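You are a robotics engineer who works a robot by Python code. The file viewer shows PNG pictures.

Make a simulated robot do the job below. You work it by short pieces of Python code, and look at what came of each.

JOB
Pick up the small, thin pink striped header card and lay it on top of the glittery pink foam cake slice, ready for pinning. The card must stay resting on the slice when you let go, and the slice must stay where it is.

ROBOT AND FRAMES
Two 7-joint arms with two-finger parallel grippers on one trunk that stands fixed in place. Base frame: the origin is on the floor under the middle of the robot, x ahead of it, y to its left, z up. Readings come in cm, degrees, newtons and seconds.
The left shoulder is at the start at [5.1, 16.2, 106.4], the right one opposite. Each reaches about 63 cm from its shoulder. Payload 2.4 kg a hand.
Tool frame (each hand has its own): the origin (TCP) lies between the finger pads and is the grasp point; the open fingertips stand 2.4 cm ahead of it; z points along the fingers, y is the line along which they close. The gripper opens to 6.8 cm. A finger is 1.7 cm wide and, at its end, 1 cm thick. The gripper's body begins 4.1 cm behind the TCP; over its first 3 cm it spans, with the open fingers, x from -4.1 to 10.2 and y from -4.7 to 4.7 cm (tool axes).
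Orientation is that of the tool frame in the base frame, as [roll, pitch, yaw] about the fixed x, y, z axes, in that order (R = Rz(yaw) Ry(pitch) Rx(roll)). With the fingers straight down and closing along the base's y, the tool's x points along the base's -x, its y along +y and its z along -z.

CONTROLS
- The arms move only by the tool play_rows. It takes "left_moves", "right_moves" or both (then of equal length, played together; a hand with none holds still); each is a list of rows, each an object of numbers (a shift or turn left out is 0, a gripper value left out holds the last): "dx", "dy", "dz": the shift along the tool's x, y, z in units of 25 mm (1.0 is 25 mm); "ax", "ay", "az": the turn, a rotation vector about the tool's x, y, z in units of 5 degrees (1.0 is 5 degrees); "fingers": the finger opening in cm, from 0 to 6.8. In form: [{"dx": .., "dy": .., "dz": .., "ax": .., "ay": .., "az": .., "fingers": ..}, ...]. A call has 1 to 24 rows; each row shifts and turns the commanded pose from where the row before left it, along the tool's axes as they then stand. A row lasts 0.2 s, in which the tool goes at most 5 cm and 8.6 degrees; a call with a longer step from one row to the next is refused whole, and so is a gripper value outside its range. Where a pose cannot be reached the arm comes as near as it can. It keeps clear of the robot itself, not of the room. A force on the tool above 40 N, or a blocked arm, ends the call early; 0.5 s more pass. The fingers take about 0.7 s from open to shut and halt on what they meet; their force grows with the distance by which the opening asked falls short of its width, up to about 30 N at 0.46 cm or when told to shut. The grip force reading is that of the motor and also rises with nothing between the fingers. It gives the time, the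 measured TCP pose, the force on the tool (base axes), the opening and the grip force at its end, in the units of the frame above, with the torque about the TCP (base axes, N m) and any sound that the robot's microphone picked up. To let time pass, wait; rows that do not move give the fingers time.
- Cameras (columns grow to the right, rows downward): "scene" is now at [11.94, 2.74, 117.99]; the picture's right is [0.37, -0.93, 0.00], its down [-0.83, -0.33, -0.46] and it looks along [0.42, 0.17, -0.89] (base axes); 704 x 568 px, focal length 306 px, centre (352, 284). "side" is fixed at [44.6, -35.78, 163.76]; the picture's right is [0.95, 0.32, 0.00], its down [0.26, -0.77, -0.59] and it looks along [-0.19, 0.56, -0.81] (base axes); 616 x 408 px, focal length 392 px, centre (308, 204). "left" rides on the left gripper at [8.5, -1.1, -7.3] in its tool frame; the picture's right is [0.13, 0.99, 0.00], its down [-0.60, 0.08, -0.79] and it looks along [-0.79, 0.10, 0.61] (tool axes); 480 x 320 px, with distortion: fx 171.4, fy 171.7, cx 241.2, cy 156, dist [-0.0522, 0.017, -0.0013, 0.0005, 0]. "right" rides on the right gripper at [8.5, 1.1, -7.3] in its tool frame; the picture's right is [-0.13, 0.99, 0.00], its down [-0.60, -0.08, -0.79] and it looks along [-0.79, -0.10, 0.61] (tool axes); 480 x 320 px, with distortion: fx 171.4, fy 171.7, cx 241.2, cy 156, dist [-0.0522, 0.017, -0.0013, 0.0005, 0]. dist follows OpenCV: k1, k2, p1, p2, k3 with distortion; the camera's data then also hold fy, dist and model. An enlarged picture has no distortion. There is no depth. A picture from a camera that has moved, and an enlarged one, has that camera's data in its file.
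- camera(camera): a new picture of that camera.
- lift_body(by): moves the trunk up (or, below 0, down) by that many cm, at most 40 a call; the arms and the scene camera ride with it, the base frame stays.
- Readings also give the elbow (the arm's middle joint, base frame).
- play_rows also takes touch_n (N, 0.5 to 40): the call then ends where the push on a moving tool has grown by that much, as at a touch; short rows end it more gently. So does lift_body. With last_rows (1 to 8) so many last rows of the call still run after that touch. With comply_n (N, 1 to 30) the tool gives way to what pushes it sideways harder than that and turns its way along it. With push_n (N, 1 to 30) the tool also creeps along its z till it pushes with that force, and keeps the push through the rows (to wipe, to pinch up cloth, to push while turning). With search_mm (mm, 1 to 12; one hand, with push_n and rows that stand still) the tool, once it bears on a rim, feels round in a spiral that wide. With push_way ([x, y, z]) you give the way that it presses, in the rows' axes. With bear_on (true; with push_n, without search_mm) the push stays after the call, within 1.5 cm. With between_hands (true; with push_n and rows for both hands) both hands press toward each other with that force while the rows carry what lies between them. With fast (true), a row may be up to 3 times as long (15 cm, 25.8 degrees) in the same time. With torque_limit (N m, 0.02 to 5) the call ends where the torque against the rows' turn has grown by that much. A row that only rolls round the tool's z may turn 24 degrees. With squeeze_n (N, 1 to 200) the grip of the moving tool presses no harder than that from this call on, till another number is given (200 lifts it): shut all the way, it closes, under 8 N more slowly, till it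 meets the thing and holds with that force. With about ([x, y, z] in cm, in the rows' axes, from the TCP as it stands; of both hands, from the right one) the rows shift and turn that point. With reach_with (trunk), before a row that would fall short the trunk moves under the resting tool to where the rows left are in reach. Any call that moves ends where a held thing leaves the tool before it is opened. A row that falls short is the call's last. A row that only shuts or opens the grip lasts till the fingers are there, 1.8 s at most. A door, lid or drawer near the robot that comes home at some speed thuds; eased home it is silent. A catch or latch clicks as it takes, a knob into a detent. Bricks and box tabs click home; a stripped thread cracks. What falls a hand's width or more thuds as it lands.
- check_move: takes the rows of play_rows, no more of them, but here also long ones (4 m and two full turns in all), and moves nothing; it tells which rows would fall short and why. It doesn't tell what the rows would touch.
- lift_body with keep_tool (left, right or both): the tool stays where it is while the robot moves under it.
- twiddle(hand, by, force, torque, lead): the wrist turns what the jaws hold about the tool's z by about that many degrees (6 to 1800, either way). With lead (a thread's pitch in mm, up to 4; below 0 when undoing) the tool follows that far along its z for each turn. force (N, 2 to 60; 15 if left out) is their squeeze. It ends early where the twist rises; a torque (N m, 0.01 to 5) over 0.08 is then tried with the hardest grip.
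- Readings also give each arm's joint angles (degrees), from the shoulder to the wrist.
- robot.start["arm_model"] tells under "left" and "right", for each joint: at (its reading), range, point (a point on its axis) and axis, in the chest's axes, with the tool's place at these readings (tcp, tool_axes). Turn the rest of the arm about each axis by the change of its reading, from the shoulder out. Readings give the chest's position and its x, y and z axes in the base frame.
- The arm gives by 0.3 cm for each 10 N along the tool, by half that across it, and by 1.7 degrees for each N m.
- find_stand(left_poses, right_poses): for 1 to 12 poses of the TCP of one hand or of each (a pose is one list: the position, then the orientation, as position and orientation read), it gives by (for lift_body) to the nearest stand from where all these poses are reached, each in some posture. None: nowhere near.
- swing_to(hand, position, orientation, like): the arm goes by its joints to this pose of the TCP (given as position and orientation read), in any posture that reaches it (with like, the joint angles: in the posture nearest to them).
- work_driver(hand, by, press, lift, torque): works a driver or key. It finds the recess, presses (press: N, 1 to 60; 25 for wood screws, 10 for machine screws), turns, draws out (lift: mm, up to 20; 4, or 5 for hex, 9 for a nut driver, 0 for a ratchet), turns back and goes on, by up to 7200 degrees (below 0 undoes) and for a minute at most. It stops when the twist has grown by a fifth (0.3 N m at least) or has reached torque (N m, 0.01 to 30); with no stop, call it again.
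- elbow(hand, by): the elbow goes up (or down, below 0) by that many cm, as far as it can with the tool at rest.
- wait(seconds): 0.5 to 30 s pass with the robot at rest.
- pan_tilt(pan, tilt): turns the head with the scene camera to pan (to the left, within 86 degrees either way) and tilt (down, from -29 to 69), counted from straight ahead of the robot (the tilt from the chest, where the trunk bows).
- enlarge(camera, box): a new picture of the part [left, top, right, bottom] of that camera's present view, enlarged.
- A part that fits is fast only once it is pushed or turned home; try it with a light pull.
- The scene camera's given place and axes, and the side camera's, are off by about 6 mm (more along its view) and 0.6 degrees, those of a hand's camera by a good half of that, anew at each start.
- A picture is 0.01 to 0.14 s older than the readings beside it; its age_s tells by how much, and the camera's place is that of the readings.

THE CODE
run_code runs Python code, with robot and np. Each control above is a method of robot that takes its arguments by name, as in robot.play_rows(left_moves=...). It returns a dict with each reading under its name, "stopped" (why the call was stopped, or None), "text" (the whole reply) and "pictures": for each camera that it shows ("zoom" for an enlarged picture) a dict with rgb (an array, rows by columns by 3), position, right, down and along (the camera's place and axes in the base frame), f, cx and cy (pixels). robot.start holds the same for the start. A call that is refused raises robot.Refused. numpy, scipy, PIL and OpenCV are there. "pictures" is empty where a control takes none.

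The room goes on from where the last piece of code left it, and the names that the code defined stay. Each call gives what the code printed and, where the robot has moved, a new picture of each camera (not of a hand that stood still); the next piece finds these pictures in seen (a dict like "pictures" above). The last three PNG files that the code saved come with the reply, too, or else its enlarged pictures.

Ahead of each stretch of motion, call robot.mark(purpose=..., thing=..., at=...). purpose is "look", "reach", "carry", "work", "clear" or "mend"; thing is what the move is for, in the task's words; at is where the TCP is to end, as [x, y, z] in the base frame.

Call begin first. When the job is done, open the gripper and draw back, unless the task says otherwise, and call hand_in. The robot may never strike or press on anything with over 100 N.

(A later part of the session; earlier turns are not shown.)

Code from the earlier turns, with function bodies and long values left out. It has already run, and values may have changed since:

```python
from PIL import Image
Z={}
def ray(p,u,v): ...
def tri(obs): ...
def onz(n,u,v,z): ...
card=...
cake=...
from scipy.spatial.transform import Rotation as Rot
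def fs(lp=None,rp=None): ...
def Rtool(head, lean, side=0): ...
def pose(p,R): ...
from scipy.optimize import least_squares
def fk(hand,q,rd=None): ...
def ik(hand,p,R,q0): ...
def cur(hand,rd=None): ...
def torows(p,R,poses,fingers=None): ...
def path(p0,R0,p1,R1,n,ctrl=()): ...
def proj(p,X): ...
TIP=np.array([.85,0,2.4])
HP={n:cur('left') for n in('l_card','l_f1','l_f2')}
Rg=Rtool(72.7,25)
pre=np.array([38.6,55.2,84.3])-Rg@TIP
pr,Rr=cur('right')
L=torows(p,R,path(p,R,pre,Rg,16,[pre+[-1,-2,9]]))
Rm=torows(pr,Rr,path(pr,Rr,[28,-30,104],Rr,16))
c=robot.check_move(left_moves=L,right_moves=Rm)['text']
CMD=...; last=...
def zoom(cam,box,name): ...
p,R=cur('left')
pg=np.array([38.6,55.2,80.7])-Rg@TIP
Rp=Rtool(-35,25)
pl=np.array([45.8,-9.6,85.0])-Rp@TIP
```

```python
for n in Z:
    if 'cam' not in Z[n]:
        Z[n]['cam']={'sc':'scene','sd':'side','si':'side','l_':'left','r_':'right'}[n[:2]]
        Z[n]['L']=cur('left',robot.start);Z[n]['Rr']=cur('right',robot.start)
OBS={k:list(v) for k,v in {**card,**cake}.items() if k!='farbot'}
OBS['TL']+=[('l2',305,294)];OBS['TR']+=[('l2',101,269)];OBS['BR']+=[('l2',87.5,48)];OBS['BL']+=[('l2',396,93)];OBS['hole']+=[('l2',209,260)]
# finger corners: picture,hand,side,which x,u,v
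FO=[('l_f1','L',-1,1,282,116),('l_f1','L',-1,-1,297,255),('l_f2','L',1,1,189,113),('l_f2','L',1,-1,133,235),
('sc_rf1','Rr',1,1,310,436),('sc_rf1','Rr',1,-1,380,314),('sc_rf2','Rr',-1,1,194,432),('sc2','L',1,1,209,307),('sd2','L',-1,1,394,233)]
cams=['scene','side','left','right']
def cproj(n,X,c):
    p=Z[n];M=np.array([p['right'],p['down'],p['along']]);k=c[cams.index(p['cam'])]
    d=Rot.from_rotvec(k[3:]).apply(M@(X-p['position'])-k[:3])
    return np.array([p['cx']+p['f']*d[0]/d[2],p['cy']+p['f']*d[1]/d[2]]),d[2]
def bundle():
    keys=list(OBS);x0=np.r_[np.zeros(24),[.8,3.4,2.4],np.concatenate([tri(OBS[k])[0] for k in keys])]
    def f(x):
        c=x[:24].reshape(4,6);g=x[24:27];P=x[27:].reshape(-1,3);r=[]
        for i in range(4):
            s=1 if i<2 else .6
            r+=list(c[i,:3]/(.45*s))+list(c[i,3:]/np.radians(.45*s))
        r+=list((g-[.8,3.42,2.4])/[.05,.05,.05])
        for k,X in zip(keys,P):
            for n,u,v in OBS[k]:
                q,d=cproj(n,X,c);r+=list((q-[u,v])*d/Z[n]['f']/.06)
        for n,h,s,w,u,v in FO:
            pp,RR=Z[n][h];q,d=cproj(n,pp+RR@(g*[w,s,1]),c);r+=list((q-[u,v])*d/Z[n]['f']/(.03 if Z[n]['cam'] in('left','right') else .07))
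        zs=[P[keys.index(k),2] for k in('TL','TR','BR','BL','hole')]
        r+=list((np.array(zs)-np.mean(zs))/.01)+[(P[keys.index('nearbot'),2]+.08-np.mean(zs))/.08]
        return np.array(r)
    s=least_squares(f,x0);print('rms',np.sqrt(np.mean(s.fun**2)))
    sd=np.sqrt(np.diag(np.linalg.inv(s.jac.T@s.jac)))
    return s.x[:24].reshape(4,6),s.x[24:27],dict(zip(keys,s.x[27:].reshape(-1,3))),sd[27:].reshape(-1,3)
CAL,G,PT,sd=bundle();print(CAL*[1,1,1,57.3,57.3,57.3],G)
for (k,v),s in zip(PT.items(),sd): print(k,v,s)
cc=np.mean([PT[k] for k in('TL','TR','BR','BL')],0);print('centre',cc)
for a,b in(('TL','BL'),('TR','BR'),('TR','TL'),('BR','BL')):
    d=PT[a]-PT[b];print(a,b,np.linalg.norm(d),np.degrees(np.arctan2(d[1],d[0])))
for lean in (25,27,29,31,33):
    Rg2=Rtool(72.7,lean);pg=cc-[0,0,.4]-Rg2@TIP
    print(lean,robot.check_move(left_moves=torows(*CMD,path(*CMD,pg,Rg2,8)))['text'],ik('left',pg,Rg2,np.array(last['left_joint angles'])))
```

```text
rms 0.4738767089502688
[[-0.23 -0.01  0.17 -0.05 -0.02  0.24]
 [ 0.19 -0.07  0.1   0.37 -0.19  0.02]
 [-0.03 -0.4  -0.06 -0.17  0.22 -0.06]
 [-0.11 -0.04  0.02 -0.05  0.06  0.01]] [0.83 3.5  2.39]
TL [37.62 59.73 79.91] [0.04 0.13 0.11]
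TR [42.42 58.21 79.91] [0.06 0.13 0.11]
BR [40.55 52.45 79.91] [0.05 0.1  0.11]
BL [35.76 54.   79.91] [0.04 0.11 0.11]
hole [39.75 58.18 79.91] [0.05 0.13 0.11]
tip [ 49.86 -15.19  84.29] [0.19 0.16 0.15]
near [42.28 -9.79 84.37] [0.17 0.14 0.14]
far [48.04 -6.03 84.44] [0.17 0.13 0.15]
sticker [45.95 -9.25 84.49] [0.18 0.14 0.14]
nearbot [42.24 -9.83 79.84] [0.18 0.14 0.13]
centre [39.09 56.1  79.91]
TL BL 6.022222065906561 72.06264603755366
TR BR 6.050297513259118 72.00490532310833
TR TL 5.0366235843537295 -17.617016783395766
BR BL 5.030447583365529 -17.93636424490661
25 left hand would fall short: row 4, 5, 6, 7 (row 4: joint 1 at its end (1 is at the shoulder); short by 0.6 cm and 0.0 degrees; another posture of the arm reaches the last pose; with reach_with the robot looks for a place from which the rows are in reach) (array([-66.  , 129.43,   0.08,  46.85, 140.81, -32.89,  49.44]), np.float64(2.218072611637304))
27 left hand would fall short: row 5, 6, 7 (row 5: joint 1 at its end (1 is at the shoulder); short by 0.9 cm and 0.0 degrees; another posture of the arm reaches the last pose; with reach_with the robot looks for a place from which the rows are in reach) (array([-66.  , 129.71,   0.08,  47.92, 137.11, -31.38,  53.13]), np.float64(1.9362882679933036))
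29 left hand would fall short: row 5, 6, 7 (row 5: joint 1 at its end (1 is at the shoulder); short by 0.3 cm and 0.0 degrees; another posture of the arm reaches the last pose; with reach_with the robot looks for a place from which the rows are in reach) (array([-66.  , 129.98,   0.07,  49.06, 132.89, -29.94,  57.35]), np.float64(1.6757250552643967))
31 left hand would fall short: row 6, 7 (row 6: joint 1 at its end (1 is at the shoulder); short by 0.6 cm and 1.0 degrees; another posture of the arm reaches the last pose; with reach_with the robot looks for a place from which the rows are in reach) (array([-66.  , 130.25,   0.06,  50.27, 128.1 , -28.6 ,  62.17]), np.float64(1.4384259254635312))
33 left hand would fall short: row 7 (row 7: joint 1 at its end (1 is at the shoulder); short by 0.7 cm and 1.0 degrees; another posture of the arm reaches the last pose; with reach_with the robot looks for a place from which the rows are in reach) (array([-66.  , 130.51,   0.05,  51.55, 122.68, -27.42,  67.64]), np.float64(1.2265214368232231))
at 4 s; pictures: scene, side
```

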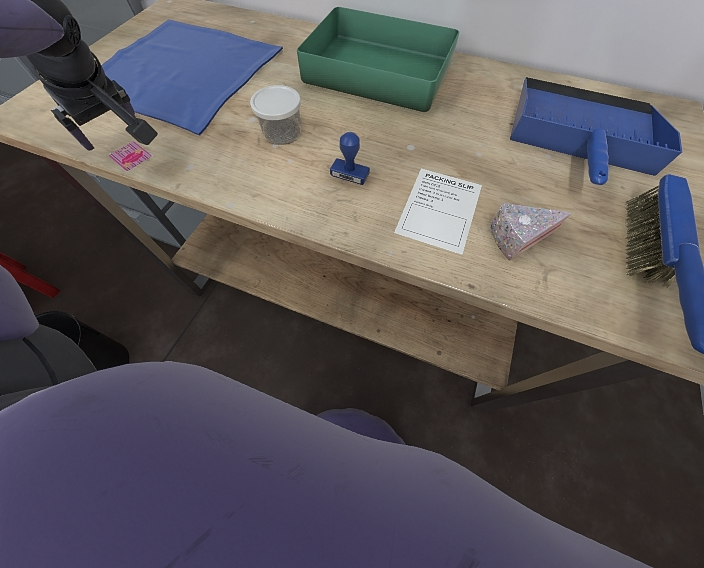

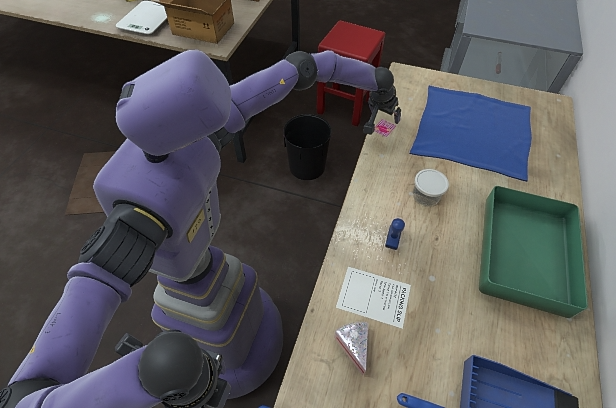

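```python
import time,itertools
def chk(poses,start=None):
    try: return robot.check_move(left_moves=torows(*(start or CMD),poses))['text']
    except robot.Refused as e: return 'ref '+str(e)
for dz in (3.5,5,7,9):
  rd=dict(last);rd['chest position']=np.array(last['chest position'])-[0,0,dz]
  for lean in (26,28,30):
    Rg2=Rtool(72.1,lean);pg=cc-[0,0,.2]-Rg2@TIP
    off=np.array(last['left_position'])-fk('left',last['left_joint angles'])[0]
    print(dz,lean,*ik('left',pg+[0,0,dz]-off,Rg2,np.array(last['left_joint angles'])))
lean=28
pl=np.array([46.4,-9.9,84.5])-Rtool(-35,lean)@TIP
t0=time.time()
for x,y,z,h in itertools.product((38,33,28),(40,30),(90,96),(20,)):
    print(x,y,z,h,chk([(np.array([x,y,z],float),Rtool(h,lean)),(pl+[0,0,7],Rtool(-35,lean)),(pl,Rtool(-35,lean))])[:130])
print(time.time()-t0)
```

```text
3.5 26 [-66.   130.44   1.21  37.85 145.41 -42.64  42.57] 0.25682546737312784
3.5 28 [-66.   126.31  13.98  40.11 125.92 -43.8   50.82] 0.006789865726089921
3.5 30 [-64.24 123.78  18.48  44.81 113.7  -43.25  58.08] 0.00019023703464658058
5 26 [-66.   125.5   19.08  36.06 125.38 -49.67  46.66] 0.005050892807442401
5 28 [-63.13 123.57  20.59  41.72 116.27 -47.86  52.95] 0.00040676357777340663
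5 30 [-60.09 123.32  17.27  46.37 112.31 -45.21  58.08] 0.000363455686792417
7 26 [-61.88 123.9   22.62  37.54 118.76 -53.43  47.73] 0.0011078631521989385
7 28 [-58.16 123.24  19.24  43.11 114.76 -50.54  52.74] 0.00012210416679663677
7 30 [-55.12 122.99  16.05  47.7  111.   -48.    57.58] 0.0005589244471355944
9 26 [-57.69 123.93  21.63  38.   117.66 -56.2   47.19] 0.0008949585989582507
9 28 [-53.91 123.25  18.33  43.6  113.81 -53.39  52.  ] 0.00011827244612064612
9 30 [-50.81 122.96  15.21  48.25 110.21 -50.92  56.6 ] 0.0006798322991998928
38 40 90 20 left hand would fall short: row 2, 3 (row 2: joint 1, 2 at its end (1 is at the shoulder); short by 15.7 cm and 17.0 degrees; anot
38 40 96 20 left hand would fall short: row 2, 3 (row 2: joint 1, 2 at its end (1 is at the shoulder); short by 15.4 cm and 17.0 degrees; anot
38 30 90 20 left hand would fall short: row 2, 3 (row 2: joint 1, 2 at its end (1 is at the shoulder); short by 16.0 cm and 21.0 degrees; anot
38 30 96 20 left hand would fall short: row 2, 3 (row 2: joint 1, 2 at its end (1 is at the shoulder); short by 15.5 cm and 21.0 degrees; anot
33 40 90 20 left hand would fall short: row 2, 3 (row 2: joint 1, 2 at its end (1 is at the shoulder); short by 15.3 cm and 16.0 degrees; anot
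33 40 96 20 left hand would fall short: row 2, 3 (row 2: joint 1, 2 at its end (1 is at the shoulder); short by 15.0 cm and 16.0 degrees; anot
33 30 90 20 left hand would fall short: row 2, 3 (row 2: joint 1, 2 at its end (1 is at the shoulder); short by 15.6 cm and 20.0 degrees; anot
33 30 96 20 left hand would fall short: row 2, 3 (row 2: joint 1, 2 at its end (1 is at the shoulder); short by 15.2 cm and 19.0 degrees; anot
28 40 90 20 left hand would fall short: row 2, 3 (row 2: joint 1, 2 at its end (1 is at the shoulder); short by 15.1 cm and 16.0 degrees; anot
28 40 96 20 left hand would fall short: row 2, 3 (row 2: joint 1, 2 at its end (1 is at the shoulder); short by 14.8 cm and 15.0 degrees; anot
28 30 90 20 left hand would fall short: row 1, 2 (row 1: joint 4 at its end (1 is at the shoulder); short by 0.9 cm and 2.0 degrees; another p
28 30 96 20 left hand would fall short: row 1, 2 (row 1: joint 4 at its end (1 is at the shoulder); short by 0.4 cm and 1.0 degrees; another p
2.268759250640869
at 4 s; pictures: scene, side
```

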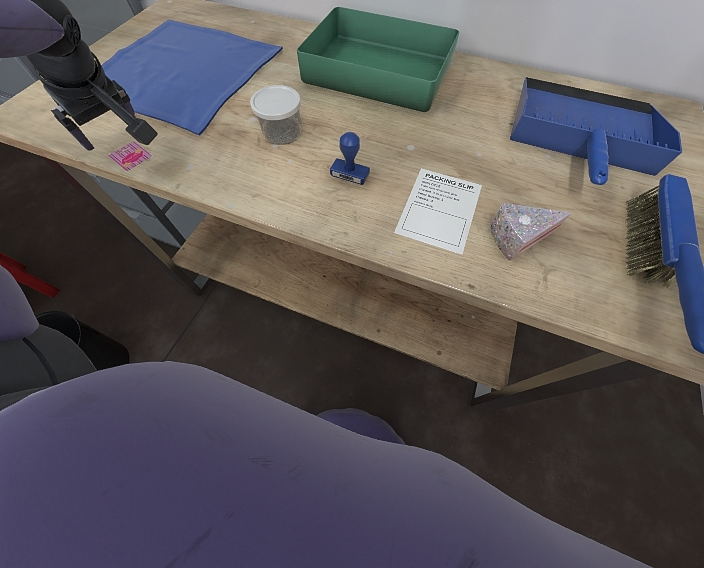

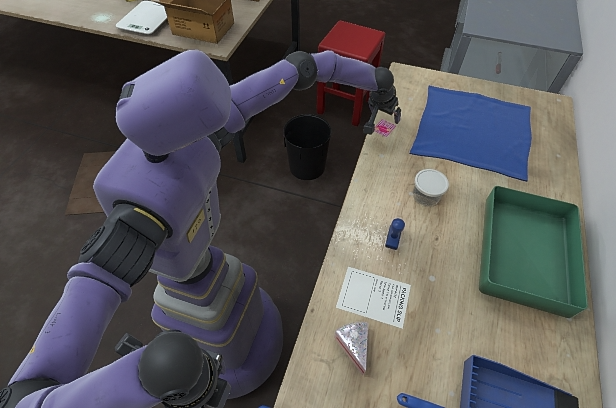

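```python
ok=[]
for x,y,z,h in itertools.product((31,29,26,23),(42,38,34,30,26),(88,94),(30,0)):
    t=chk([(np.array([x,y,z],float),Rtool(h,lean)),(pl+[0,0,7],Rtool(-35,lean)),(pl,Rtool(-35,lean))])
    if 'every' in t: ok.append((x,y,z,h))
print(ok)
q0=np.array(last['left_joint angles'])
for like in ([72,0,-60,70,51,-78,8],[100,0,-80,70,60,-100,20],[60,5,-45,70,35,-70,30]):
    q1,e=ik('left',pl+[0,0,7],Rtool(-35,lean),np.array(like,float));print(q1,e)
    for s in np.linspace(0,1,9):
        pp,RR,pts=fk('left',q0+(q1-q0)*s);n=RR@Rtool(0,lean).T@[0,0,1]
        print('  ',pp,'tilt',round(np.degrees(np.arccos(n[2])),1))
```

```text
[(26, 38, 88, 0), (23, 42, 88, 0)]
[ 80.42  -3.96 -57.16  70.35  47.63 -88.78  25.27] 0.0003562472671240612
   [37.99 54.67 87.28] tilt 2.6
   [27.76 60.34 87.27] tilt 5.6
   [20.45 59.42 81.04] tilt 15.4
   [19.47 52.6  72.48] tilt 28.7
   [24.82 41.52 66.36] tilt 40.6
   [33.62 28.17 65.92] tilt 45.9
   [41.97 14.39 71.73] tilt 40.9
   [46.68  1.52 82.07] tilt 24.8
code12:12: RuntimeWarning: invalid value encountered in arccos
  print('  ',pp,'tilt',round(np.degrees(np.arccos(n[2])),1))
   [46.09 -9.68 94.02] tilt nan
[ 88.68   0.08 -70.72  70.36  60.45 -80.78  31.11] 0.0003376825875797161
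   [37.99 54.67 87.28] tilt 2.6
   [28.06 60.38 87.53] tilt 5.0
   [21.15 59.41 81.28] tilt 14.9
   [20.82 52.4  72.74] tilt 28.6
   [26.79 40.97 66.99] tilt 41.0
   [35.73 27.25 67.23] tilt 46.9
   [43.48 13.32 73.55] tilt 42.1
   [47.16  0.72 83.54] tilt 25.7
   [46.09 -9.68 94.02] tilt nan
[ 76.71  -6.66 -50.63  70.35  40.98 -92.22  21.75] 0.00045038382007733476
   [37.99 54.67 87.28] tilt 2.6
   [27.58 60.36 87.13] tilt 5.9
   [20.05 59.43 80.85] tilt 15.9
   [18.79 52.66 72.24] tilt 29.0
   [23.88 41.67 65.95] tilt 40.6
   [32.64 28.43 65.23] tilt 45.6
   [41.27 14.7  70.85] tilt 40.4
   [46.43  1.74 81.38] tilt 24.4
   [46.09 -9.68 94.02] tilt nan
at 4 s; pictures: scene, side
```

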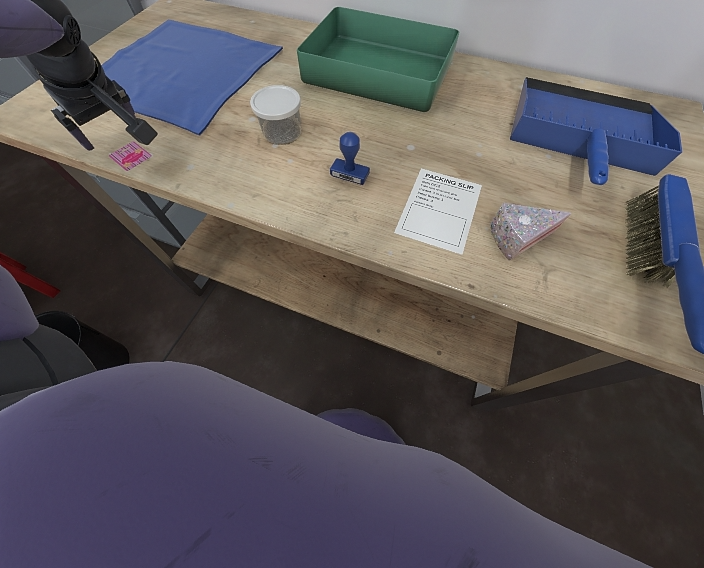

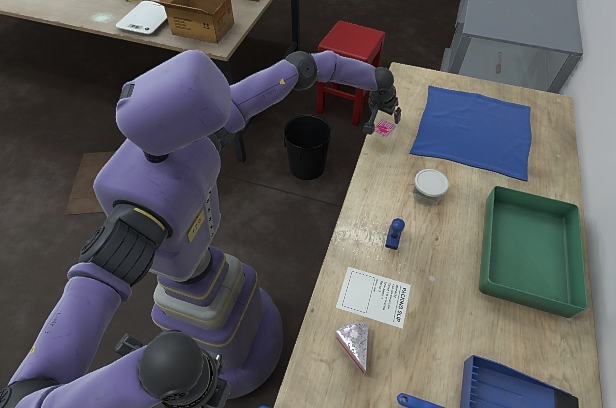

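```python
def swingsim(q0,q1,lean,n=9,dz=0):
    out=[]
    for s in np.linspace(0,1,n):
        pp,RR,pts=fk('left',q0+(q1-q0)*s);nn=RR@Rtool(0,lean).T@[0,0,1]
        out.append(np.r_[pp+RR@TIP+[.45,.3,-.3-dz],np.degrees(np.arccos(min(1,nn[2])))])
    return np.array(out)
dz=5;lean=30
for via,h in (([38,38,93],15),([37,32,93],5)):
    q=q0.copy()
    for pp,RR in path(CMD[0],CMD[1],np.array(via)+[0,0,dz],Rtool(h,lean),15): q,e=ik('left',pp,RR,q)
    print('via',via,q,e)
    qq=q.copy();qq[1]=115;qq[2]=5;qb,e=ik('left',np.array(via)+[0,0,dz],Rtool(h,lean),qq);print(qb)
    for tgt,h2 in(([40,24,95],0),([42,12,96],-10),([46.2,-9.7,92],-35)):
      for like in ([20,50,-20,100,50,-70,30],[50,20,-40,100,50,-70,30],[70,50,-60,100,70,-70,30]):
        q1,e=ik('left',np.array(tgt)+[0,0,dz],Rtool(h2,lean),np.array(like,float))
        S=swingsim(qb,q1,lean,dz=dz)
        print('  ',tgt,q1,'minx',S[:,0].min().round(1),'minz',S[:,2].min().round(1),'maxz',S[:,2].max().round(1),'tilt',S[:,3].max().round(1))
```

```text
via [38, 38, 93] [  5.09 113.88  -4.12 104.52  95.44 -52.23  33.99] 1.848848185773066e-05
[  5.35 112.25  -2.97 104.52  94.1  -53.98  34.17]
   [40, 24, 95] [  61.05   52.2   -20.64  116.04   61.25 -110.78   35.45] minx 37.2 minz 87.4 maxz 92.2 tilt 6.5
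   [40, 24, 95] [  63.32   55.39  -24.9   116.04   63.89 -107.5    37.25] minx 37.2 minz 87.4 maxz 92.2 tilt 6.9
   [40, 24, 95] [ 82.7   67.15 -52.52 116.05  73.76 -92.66  43.07] minx 36.9 minz 87.5 maxz 92.2 tilt 9.4
   [42, 12, 96] [  73.99   31.37  -35.69  111.83   55.58 -115.     41.54] minx 37.3 minz 84.2 maxz 93.2 tilt 13.5
   [42, 12, 96] [  75.02   32.55  -37.34  111.83   56.92 -113.7    42.5 ] minx 37.3 minz 84.3 maxz 93.2 tilt 13.9
   [42, 12, 96] [ 90.62  43.54 -59.51 111.83  69.93 -97.94  50.66] minx 37.4 minz 85.0 maxz 93.2 tilt 17.7
   [46.2, -9.7, 92] [ 78.87  -7.89 -46.69  71.2   39.74 -95.2   20.92] minx 38.7 minz 76.6 maxz 90.2 tilt 22.3
   [46.2, -9.7, 92] [ 82.03  -5.21 -52.42  71.2   45.82 -92.19  24.19] minx 38.7 minz 76.9 maxz 90.2 tilt 24.1
   [46.2, -9.7, 92] [ 92.72   0.67 -70.15  71.21  62.89 -81.51  31.85] minx 38.6 minz 77.8 maxz 90.2 tilt 29.6
via [37, 32, 93] [  6.53 117.55  -3.76 116.48  95.57 -48.56  36.3 ] 2.1062142392807448e-05
[  6.85 114.85  -2.16 116.48  93.79 -51.43  36.6 ]
   [40, 24, 95] [  61.05   52.2   -20.64  116.04   61.25 -110.78   35.45] minx 37.0 minz 88.7 maxz 92.2 tilt 3.7
   [40, 24, 95] [  63.32   55.39  -24.9   116.04   63.89 -107.5    37.25] minx 36.9 minz 88.7 maxz 92.2 tilt 4.5
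   [40, 24, 95] [ 82.7   67.15 -52.52 116.05  73.76 -92.66  43.07] minx 36.6 minz 88.5 maxz 92.2 tilt 8.1
   [42, 12, 96] [  73.99   31.37  -35.69  111.83   55.58 -115.     41.54] minx 37.2 minz 85.9 maxz 93.2 tilt 11.0
   [42, 12, 96] [  75.02   32.55  -37.34  111.83   56.92 -113.7    42.5 ] minx 37.2 minz 85.9 maxz 93.2 tilt 11.5
   [42, 12, 96] [ 90.62  43.54 -59.51 111.83  69.93 -97.94  50.66] minx 37.1 minz 86.3 maxz 93.2 tilt 16.4
   [46.2, -9.7, 92] [ 78.87  -7.89 -46.69  71.2   39.74 -95.2   20.92] minx 37.9 minz 79.3 maxz 90.2 tilt 21.2
   [46.2, -9.7, 92] [ 82.03  -5.21 -52.42  71.2   45.82 -92.19  24.19] minx 37.9 minz 79.5 maxz 90.2 tilt 23.1
   [46.2, -9.7, 92] [ 92.72   0.67 -70.15  71.21  62.89 -81.51  31.85] minx 37.9 minz 80.2 maxz 90.2 tilt 29.1
at 4 s; pictures: none, as the robot has not moved
```

```python
lean=30
Rg=Rtool(72.1,lean);pg=np.array([cc[0],cc[1],79.85])-Rg@TIP
robot.mark(purpose='reach',thing='pink striped header card',at=[float(x) for x in pg])
last=robot.lift_body(by=-3.6);print(last['text'])
CMD=cur('left')
for d in (0,.5,1,1.5,2,3):
    print(d,chk([(pg-[0,0,d],Rg)])[:140])
zoom('left',[165,70,330,180],'l3')
```

```text
clock: 5.4
left_position: [38.41, 54.8, 83.47]
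left_orientation: [179.9, 24.9, -107.4]
left_force: [0.2, 0.2, -0.2]
left_ft_torque: [-0.01, -0.03, -0.02]
left_gripper_width: 6.8
left_finger_force: 0.0
left_joint angles: [-58.5, 117.0, 29.8, 49.5, 103.0, -52.9, 58.0]
left_elbow: [17.74, 36.74, 105.65]
right_position: [27.84, -30.19, 100.41]
right_orientation: [-179.9, 0.1, -180.0]
right_force: [0.9, -0.4, 0.1]
right_ft_torque: [0.0, -0.01, -0.01]
right_gripper_width: 6.77
right_finger_force: 0.1
right_joint angles: [145.6, 82.1, -104.3, 113.8, -70.2, 116.3, -144.4]
right_elbow: [9.87, -39.87, 106.45]
trunk travel left (down, up): [-24.3, 60.7]
chest position: [4.25, 0.0, 103.02]
chest axes: [[0.9877, -0.0001, -0.1561], [0.0, 1.0, -0.0006], [0.1561, 0.0006, 0.9877]]
head pan, tilt: [21.7, 62.6]
0 every row is in reach
0.5 every row is in reach
1 every row is in reach
1.5 every row is in reach
2 every row is in reach
3 every row is in reach
at 5 s; pictures: scene, right, left, side, l3.png
```

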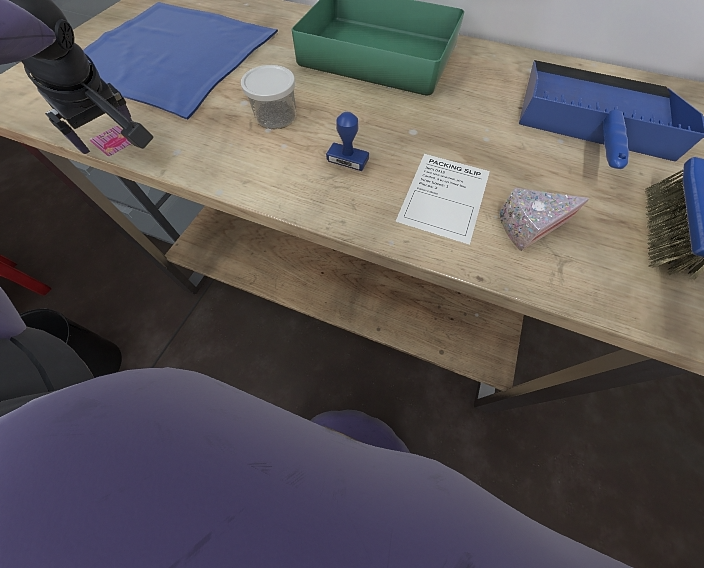

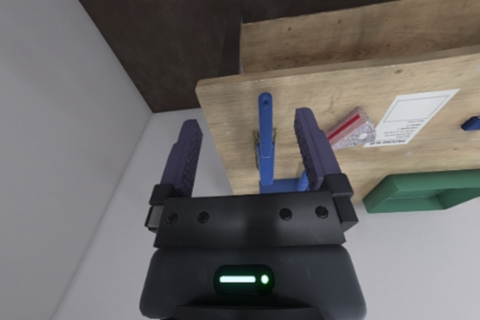

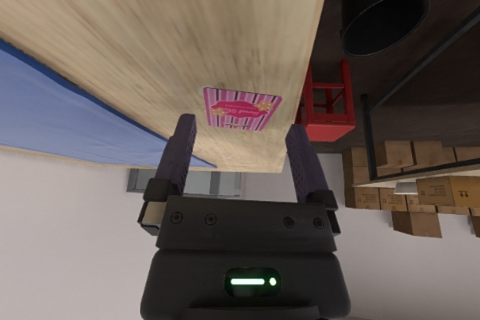

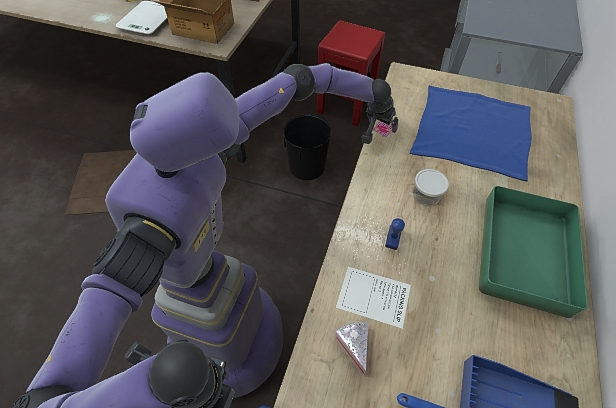

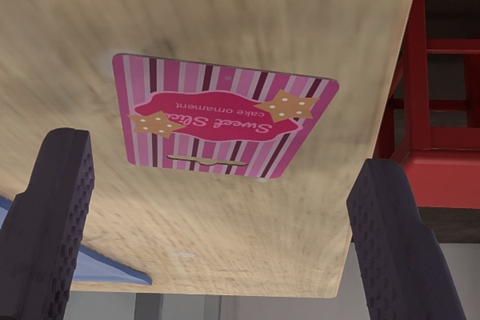

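```python
for k in('TL','TR','BR','BL','hole'): print(k,cproj('l3',PT[k],CAL)[0])
OBS['TL']+=[('l3',279,180)];OBS['TR']+=[('l3',128,164.5)];OBS['BR']+=[('l3',110.5,54)];OBS['BL']+=[('l3',343,81.5)];OBS['hole']+=[('l3',206.5,162)]
CAL,G,PT,sd=bundle();print(CAL*[1,1,1,57.3,57.3,57.3],G)
cc=np.mean([PT[k] for k in('TL','TR','BR','BL')],0);print('centre',cc)
for a,b in(('TL','BL'),('TR','BR'),('TR','TL'),('BR','BL')):
    d=PT[a]-PT[b];print(a,b,np.linalg.norm(d),np.degrees(np.arctan2(d[1],d[0])))
for l in(25,27):
  for d in(0,1,2):
    R_=Rtool(72.1,l);print(l,d,chk([(cc-[0,0,d]-R_@TIP,R_)])[:120])
```

```text
TL [276.43 179.6 ]
TR [127.19 165.19]
BR [109.16  55.12]
BL [339.55  83.27]
hole [205.46 162.87]
rms 0.48223637467326214
[[-0.23 -0.02  0.16 -0.01 -0.01  0.24]
 [ 0.2  -0.07  0.08  0.37 -0.17  0.02]
 [-0.04 -0.38 -0.05 -0.24  0.2  -0.1 ]
 [-0.12 -0.05  0.02 -0.05  0.06  0.01]] [0.83 3.5  2.39]
centre [39.07 56.11 79.89]
TL BL 6.028130366208363 72.08945886090773
TR BR 6.048432676354204 72.00956823359138
TR TL 5.0499697104768675 -17.65107523872653
BR BL 5.041484835069947 -17.88130748270403
25 0 every row is in reach
25 1 every row is in reach
25 2 left hand would fall short: row 1 (row 1: joint 1 at its end (1 is at the shoulder); short by 0.8 cm and 0.0 degrees; an
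27 0 every row is in reach
27 1 every row is in reach
27 2 every row is in reach
at 5 s; pictures: scene, side
```

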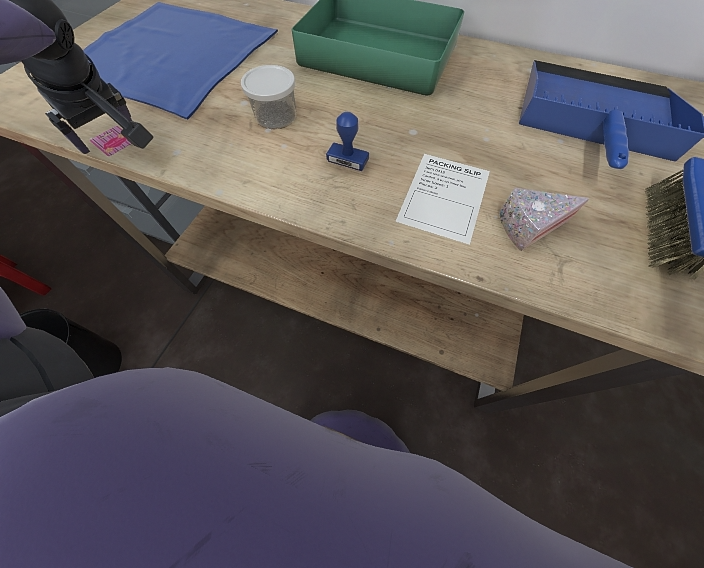

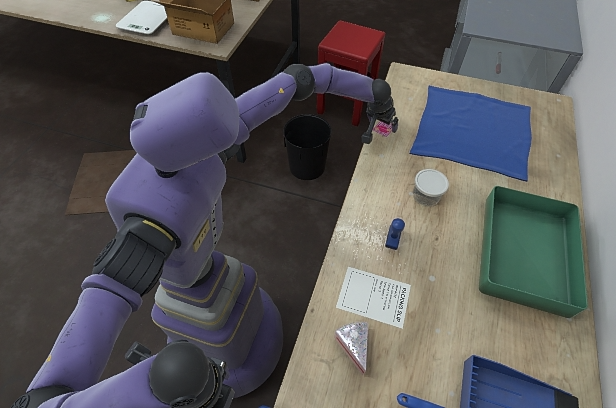

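```python
lean=27;Rg=Rtool(72.15,lean)
# the slot in the card's far end puts its balance point a little toward the near end
gp=np.array([cc[0]-0.01,cc[1]-0.04,79.82]);pg=gp-Rg@TIP
poses=path(*CMD,pg+[0,0,.4],Rg,5)+[(pg+[0,0,.4-.07*i],Rg) for i in range(1,13)]
robot.mark(purpose='reach',thing='pink striped header card',at=[float(x) for x in pg])
last=robot.play_rows(left_moves=torows(*CMD,poses,5.8),touch_n=2.5);print(last['text'])
p,R=cur('left');print('tip',p+R@TIP,'y axis',R[:,1]*57.3)
zoom('left',[165,80,330,190],'l4')
zoom('scene',[60,100,160,180],'sc4')
```

```text
clock: 7.9
left_position: [38.81, 55.74, 82.51]
left_orientation: [-180.0, 27.0, -107.9]
left_force: [-0.3, -0.2, 0.6]
left_ft_torque: [0.0, 0.01, 0.02]
left_gripper_width: 5.82
left_finger_force: 0.0
left_joint angles: [-65.2, 119.3, 31.9, 43.3, 106.2, -49.8, 55.1]
left_elbow: [18.91, 36.0, 104.17]
right_position: [27.85, -30.36, 100.3]
right_orientation: [-179.9, 0.0, -180.0]
right_force: [-0.7, 0.2, 0.0]
right_ft_torque: [0.02, 0.02, -0.01]
right_gripper_width: 6.77
right_finger_force: 0.0
right_joint angles: [145.5, 82.0, -104.4, 113.8, -70.3, 116.2, -144.5]
right_elbow: [9.87, -39.87, 106.45]
left joints allow a turn about the tool's z of: [220.0, -120.0]
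trunk travel left (down, up): [-24.3, 60.6]
chest position: [4.25, -0.01, 103.03]
chest axes: [[0.9878, -0.0001, -0.156], [0.0, 1.0, -0.0005], [0.156, 0.0004, 0.9878]]
head pan, tilt: [21.7, 62.6]
stopped in row 10 (left hand): the force on the tool changed by as much as was asked; the commanded pose now lies on the row's line, as far along as the tool got
tip [38.91 56.06 79.99] y axis [-54.53  17.61  -0.  ]
at 8 s; pictures: scene, left, side, l4.png, sc4.png
```

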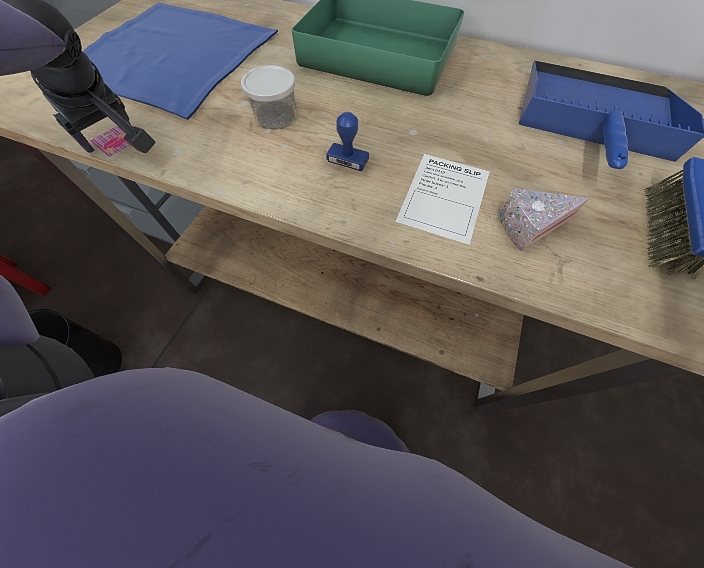

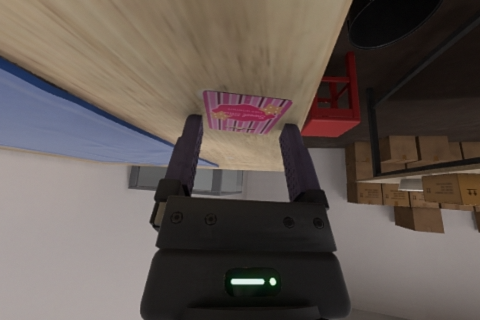

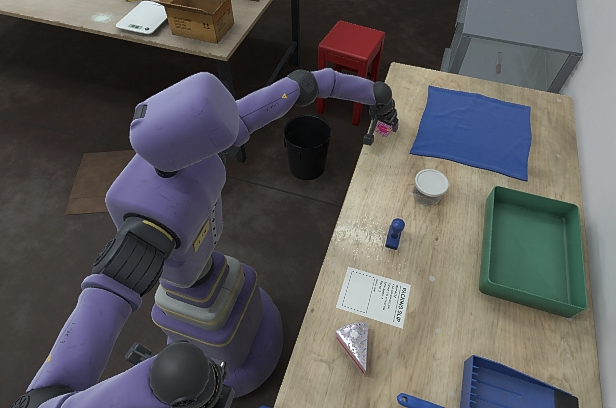

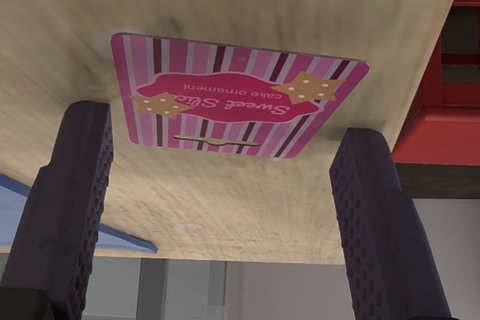

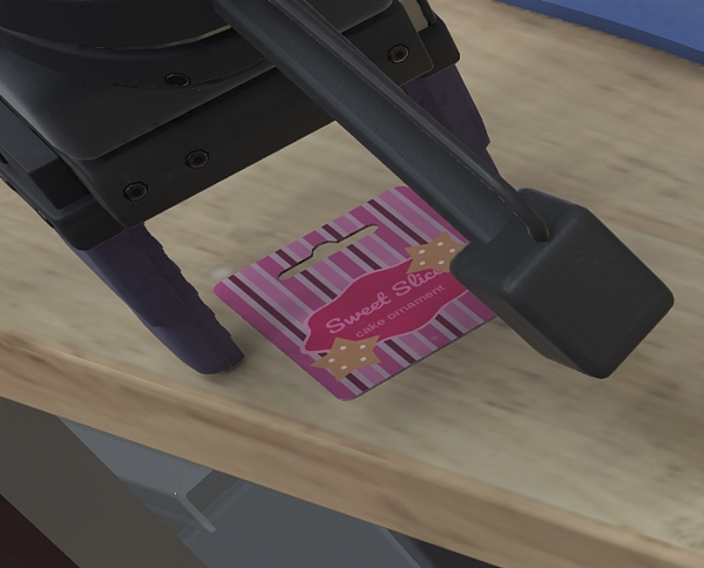

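```python
def cray(n,u,v):
    p=Z[n];M=np.array([p['right'],p['down'],p['along']]);k=CAL[cams.index(p['cam'])]
    d=M.T@Rot.from_rotvec(k[3:]).inv().apply([(u-p['cx'])/p['f'],(v-p['cy'])/p['f'],1])
    return p['position']+M.T@k[:3],d/np.linalg.norm(d)
def conz(n,u,v,z):
    o,d=cray(n,u,v);return o+d*(z-o[2])/d[2]
p,R=cur('left');H=Rot.from_euler('z',72.1,degrees=True).as_matrix()
for z in(79.9,80.0,80.08):
    C4=np.array([H.T@(conz('l4',u,v,z)-(p+R@TIP)) for u,v in((293,159),(131,144),(109,33),(373,63))])
    print(z,C4[:,:2].ravel(),C4.mean(0))
zoom('left',[180,85,240,125],'l4a');zoom('left',[255,95,315,135],'l4b')
```

```text
79.9 [ 3.37  2.37  3.37 -2.71 -2.72 -2.7  -2.73  2.38] [ 0.32 -0.17 -0.09]
80.0 [ 3.08  2.3   3.08 -2.68 -2.89 -2.68 -2.9   2.3 ] [ 0.09 -0.19  0.01]
80.08 [ 2.85  2.24  2.85 -2.66 -3.02 -2.65 -3.03  2.25] [-0.09 -0.21  0.09]
at 8 s; pictures: l4a.png, l4b.png
```

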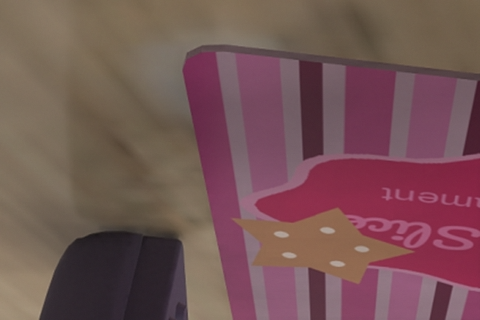

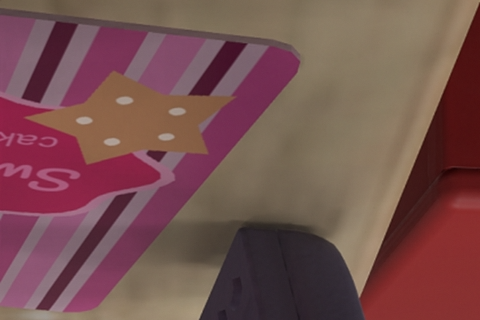

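```python
p,R=cur('left')
robot.mark(purpose='reach',thing='pink striped header card',at=[float(x) for x in p])
way=[float(x) for x in R.T@[0,0,-1]]
last=robot.play_rows(left_moves=[{'dy':-0.06},{},{},{'fingers':0},{'fingers':0}],push_n=4,push_way=way,squeeze_n=7);print(last['text'])
p,R=cur('left');print('tip',p+R@TIP,'y axis',R[:,1]*57.3)
zoom('left',[185,80,305,160],'l5')
zoom('scene',[60,100,160,180],'sc5')
```

```text
clock: 9.8
left_position: [39.09, 55.72, 82.49]
left_orientation: [-180.0, 27.4, -107.8]
left_force: [-0.6, 0.5, 3.2]
left_mean force: [-1.13, 0.41, 3.61]
left_ft_torque: [0.04, -0.02, -0.03]
left_gripper_width: 4.97
left_finger_force: 8.1
left_joint angles: [-65.7, 119.9, 32.0, 42.8, 106.3, -49.6, 55.5]
left_elbow: [19.02, 36.25, 104.41]
right_position: [27.85, -30.4, 100.29]
right_orientation: [-179.9, 0.0, -180.0]
right_force: [0.1, 0.0, -0.3]
right_mean force: [0.09, -0.17, -0.03]
right_ft_torque: [0.02, 0.01, 0.03]
right_gripper_width: 6.77
right_finger_force: 0.1
right_joint angles: [145.4, 82.0, -104.4, 113.8, -70.3, 116.2, -144.5]
right_elbow: [9.87, -39.87, 106.45]
left joints allow a turn about the tool's z of: [220.0, -120.0]
trunk travel left (down, up): [-24.3, 60.6]
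chest position: [4.23, -0.05, 103.03]
chest axes: [[0.9878, -0.0001, -0.1558], [0.0001, 1.0, -0.0001], [0.1558, 0.0001, 0.9878]]
head pan, tilt: [21.7, 62.6]
tip [39.2  56.05 79.97] y axis [-54.56  17.52  -0.  ]
at 10 s; pictures: scene, left, side, l5.png, sc5.png
```

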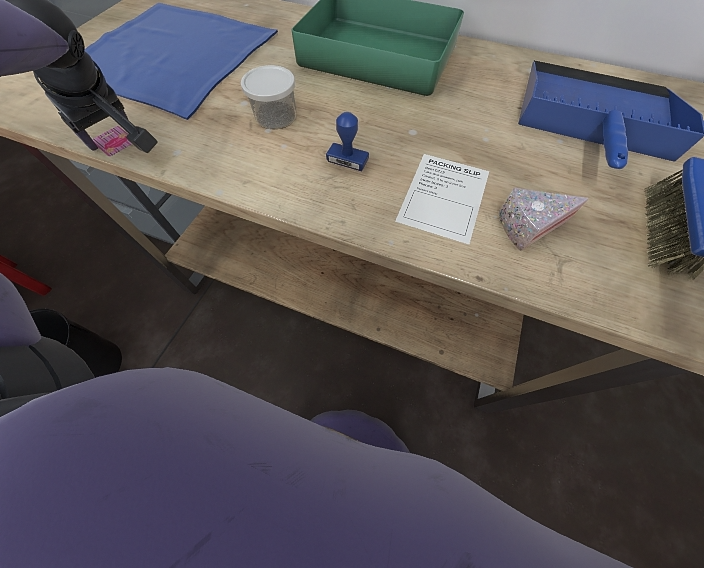

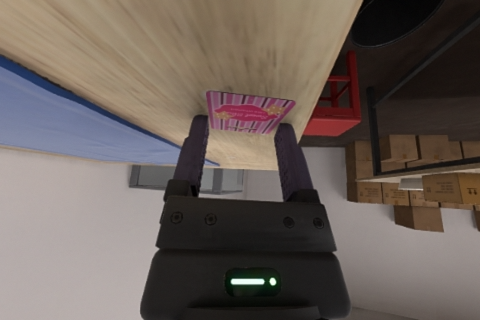

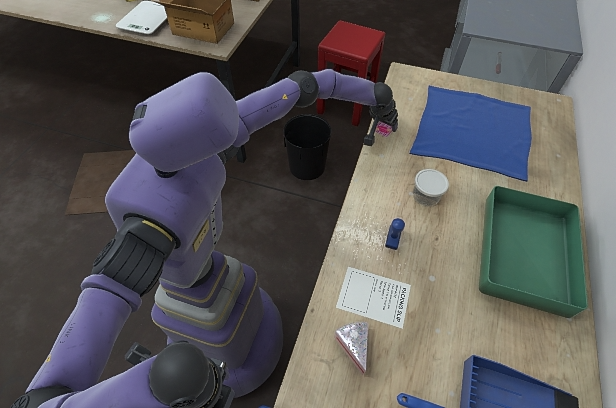

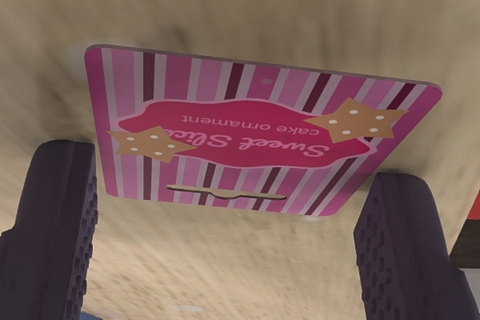

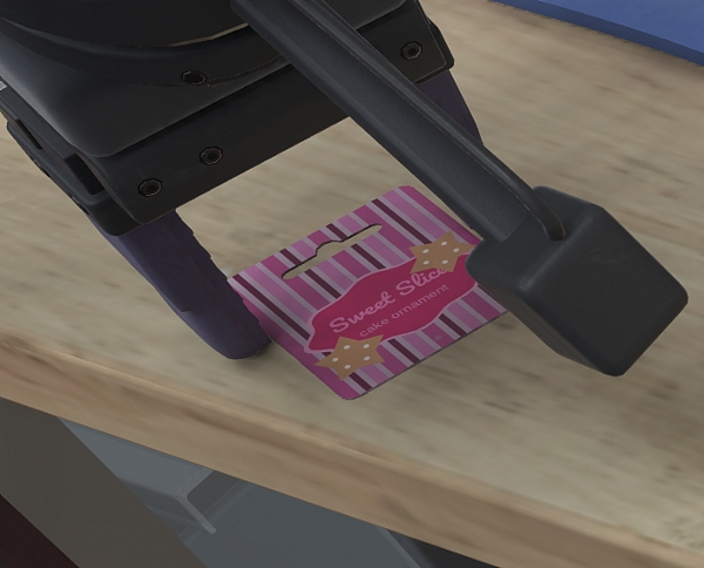

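```python
p,R=cur('left');Rgrip=R.copy()
up=p+[0,-.5,4.5]
robot.mark(purpose='carry',thing='pink striped header card',at=[float(x) for x in up])
last=robot.play_rows(left_moves=torows(p,R,path(p,R,up,R,6,[p+[0,0,2]])));print(last['text'])
CMD=(up,R)
zoom('left',[185,80,305,160],'l6')
zoom('scene',[50,85,150,165],'sc6')
```

```text
clock: 11.4
left_position: [39.22, 55.22, 87.0]
left_orientation: [179.9, 27.3, -107.8]
left_force: [-0.1, -0.2, -0.2]
left_ft_torque: [0.0, 0.0, -0.04]
left_gripper_width: 4.97
left_finger_force: 8.3
left_joint angles: [-53.3, 118.3, 29.2, 48.2, 101.1, -56.6, 56.7]
left_elbow: [17.78, 36.85, 106.59]
right_position: [27.85, -30.35, 100.31]
right_orientation: [-179.9, 0.0, -180.0]
right_force: [-0.8, -0.4, -0.7]
right_ft_torque: [0.02, 0.0, 0.02]
right_gripper_width: 6.77
right_finger_force: 0.0
right_joint angles: [145.5, 82.1, -104.4, 113.8, -70.2, 116.2, -144.4]
right_elbow: [10.12, -39.28, 106.54]
left joints allow a turn about the tool's z of: [230.0, -120.0]
trunk travel left (down, up): [-24.3, 60.6]
chest position: [4.26, 0.0, 103.03]
chest axes: [[0.9877, -0.0001, -0.1561], [0.0, 1.0, -0.0006], [0.1561, 0.0006, 0.9877]]
head pan, tilt: [21.7, 62.6]
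at 11 s; pictures: scene, left, side, l6.png, sc6.png
```

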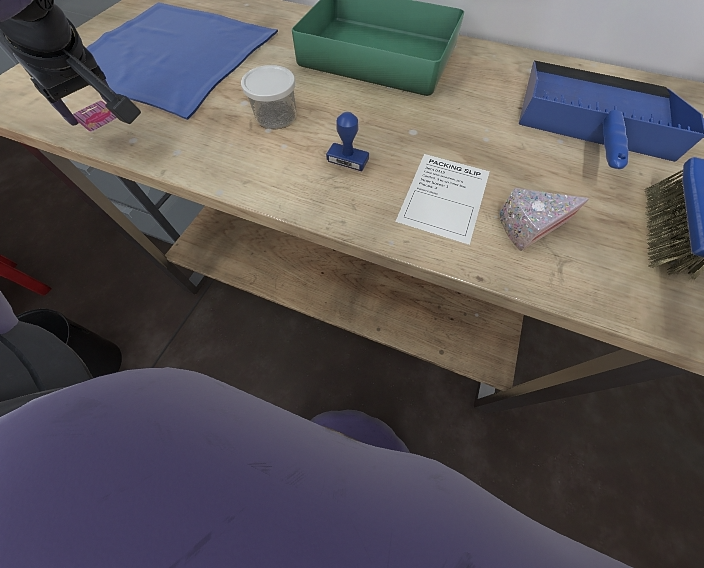

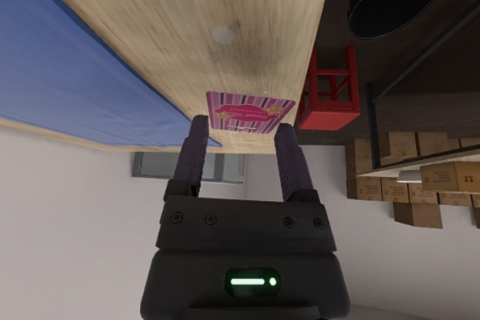

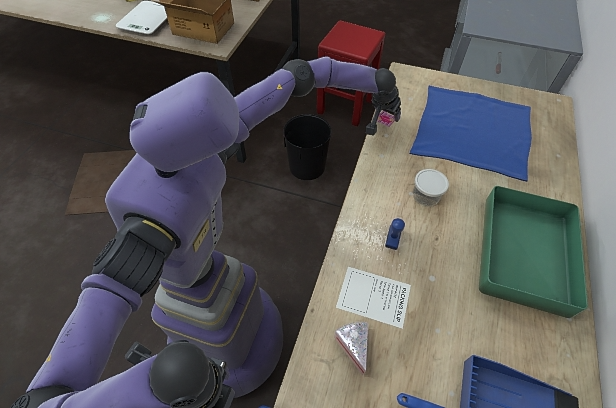

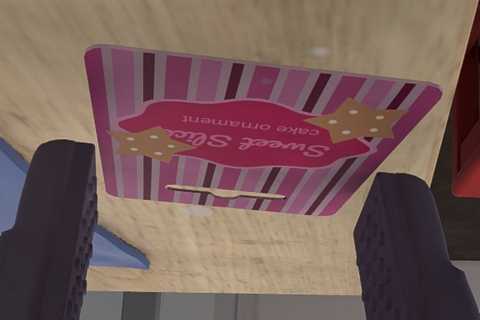

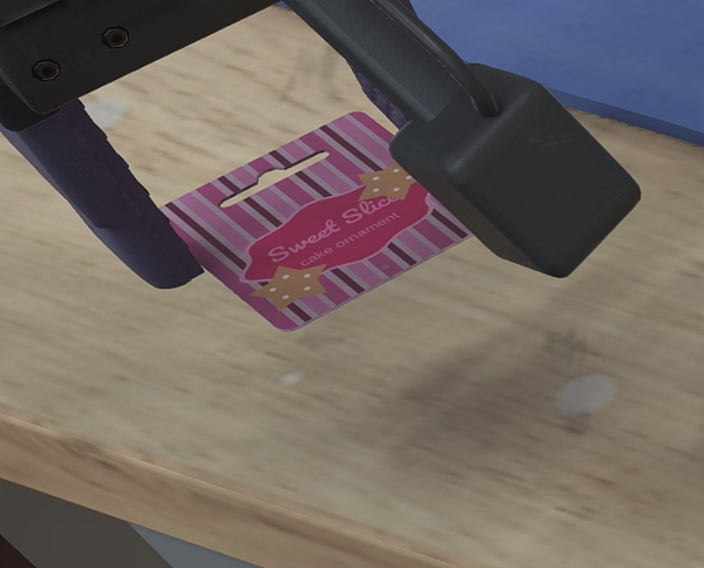

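```python
Z['scA']=dict(seen['scene'],cam='scene');Z['sdA']=dict(seen['side'],cam='side')
print('jar top',tri([('scA',268,81),('sdA',431,182)]),'stamp top',tri([('scA',347,119),('sdA',398,223)]))
lean=27.4
pl=np.array([46.4,-9.8,84.55])-Rtool(-57,lean)@TIP
ok=[]
for x,y,z,h in itertools.product((37,34),(44,38,32,26),(87,93,99),(15,-10,-35)):
    t=chk([(np.array([x,y,z],float),Rtool(h,lean)),(pl+[0,0,7],Rtool(-57,lean)),(pl,Rtool(-57,lean))])
    if 'every' in t: ok.append((x,y,z,h))
print(ok)
```

```text
jar top (array([54.23, 33.42, 86.64]), array([0.3, 0.3])) stamp top (array([48.54, 17.71, 87.87]), array([0.22, 0.22]))
[(37, 38, 87, -35), (37, 32, 87, -35), (34, 44, 87, -35), (34, 44, 93, -35), (34, 38, 87, -10), (34, 38, 87, -35), (34, 32, 87, -35), (34, 32, 93, -35), (34, 26, 87, -35)]
at 11 s; pictures: scene, side
```

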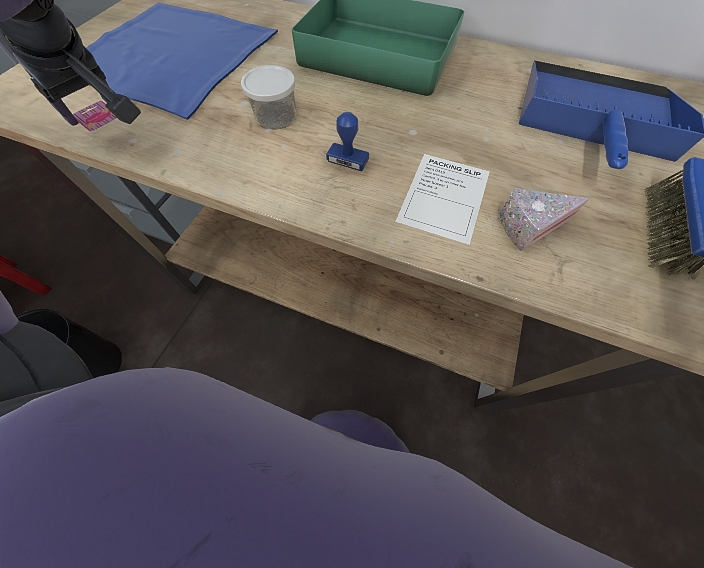

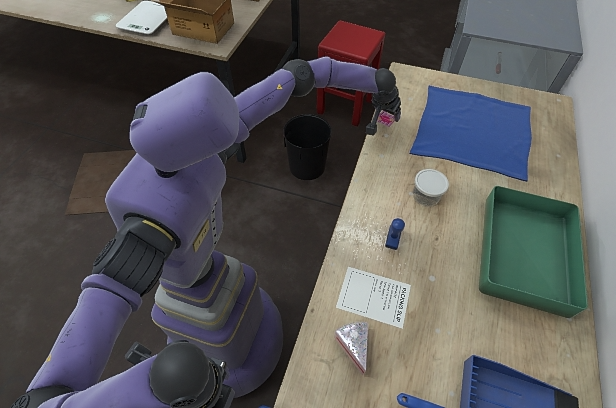

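```python
Rp=Rtool(-57,lean);good=[]
for via,h in (([37,33,87],-40),([37,35,87],-40),([36.5,33,87],-40),([37,31,87],-40),([38,33,87],-40),([37,33,88.5],-40)):
    via=np.array(via,float);Rv=Rtool(h,lean)
    leg=path(*CMD,via,Rv,20)
    t=chk(leg+[(np.array([38.5,17,90.5]),Rtool(-46,lean)),(np.array([42,0,91.5]),Rtool(-54,lean)),(pl+[0,0,2.5],Rp),(pl,Rp)]);print(via,h,t[:120])
    if 'every' in t: good.append((via,Rv,leg))
if good:
    via,Rv,leg=good[0]
    robot.mark(purpose='carry',thing='pink striped header card',at=[float(x) for x in via])
    last=robot.play_rows(left_moves=torows(*CMD,leg));print(last['text'])
    CMD=(via,Rv)
    zoom('left',[185,80,305,160],'l7')
```

```text
[37. 33. 87.] -40 left hand would fall short: row 22, 23, 24 (row 22: joint 1, 2 at its end (1 is at the shoulder); short by 1.3 cm and 1.
[37. 35. 87.] -40 every row is in reach
[36.5 33.  87. ] -40 every row is in reach
[37. 31. 87.] -40 every row is in reach
[38. 33. 87.] -40 left hand would fall short: row 22, 23, 24 (row 22: joint 1, 2 at its end (1 is at the shoulder); short by 1.3 cm and 1.
[37.  33.  88.5] -40 left hand would fall short: row 22, 23, 24 (row 22: joint 1, 2 at its end (1 is at the shoulder); short by 1.3 cm and 1.
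clock: 15.8
left_position: [37.01, 35.08, 86.98]
left_orientation: [-179.9, 27.7, 140.3]
left_force: [-0.1, 0.2, -0.3]
left_ft_torque: [-0.01, -0.01, 0.0]
left_gripper_width: 4.99
left_finger_force: 7.7
left_joint angles: [-15.9, 90.7, 21.6, 97.2, 106.3, -63.7, -36.5]
left_elbow: [8.77, 39.76, 102.73]
right_position: [27.84, -30.37, 100.3]
right_orientation: [-179.9, 0.0, -180.0]
right_force: [0.6, 0.2, 1.0]
right_ft_torque: [-0.01, 0.0, 0.01]
right_gripper_width: 6.77
right_finger_force: 0.0
right_joint angles: [145.4, 82.0, -104.4, 113.7, -70.3, 116.2, -144.5]
right_elbow: [10.4, -39.47, 106.82]
left joints allow a turn about the tool's z of: [130.0, -210.0]
trunk travel left (down, up): [-24.3, 60.6]
chest position: [4.2, -0.02, 103.03]
chest axes: [[0.9878, -0.0001, -0.1556], [0.0, 1.0, -0.0004], [0.1556, 0.0004, 0.9878]]
head pan, tilt: [21.7, 62.6]
at 16 s; pictures: scene, left, side, l7.png
```

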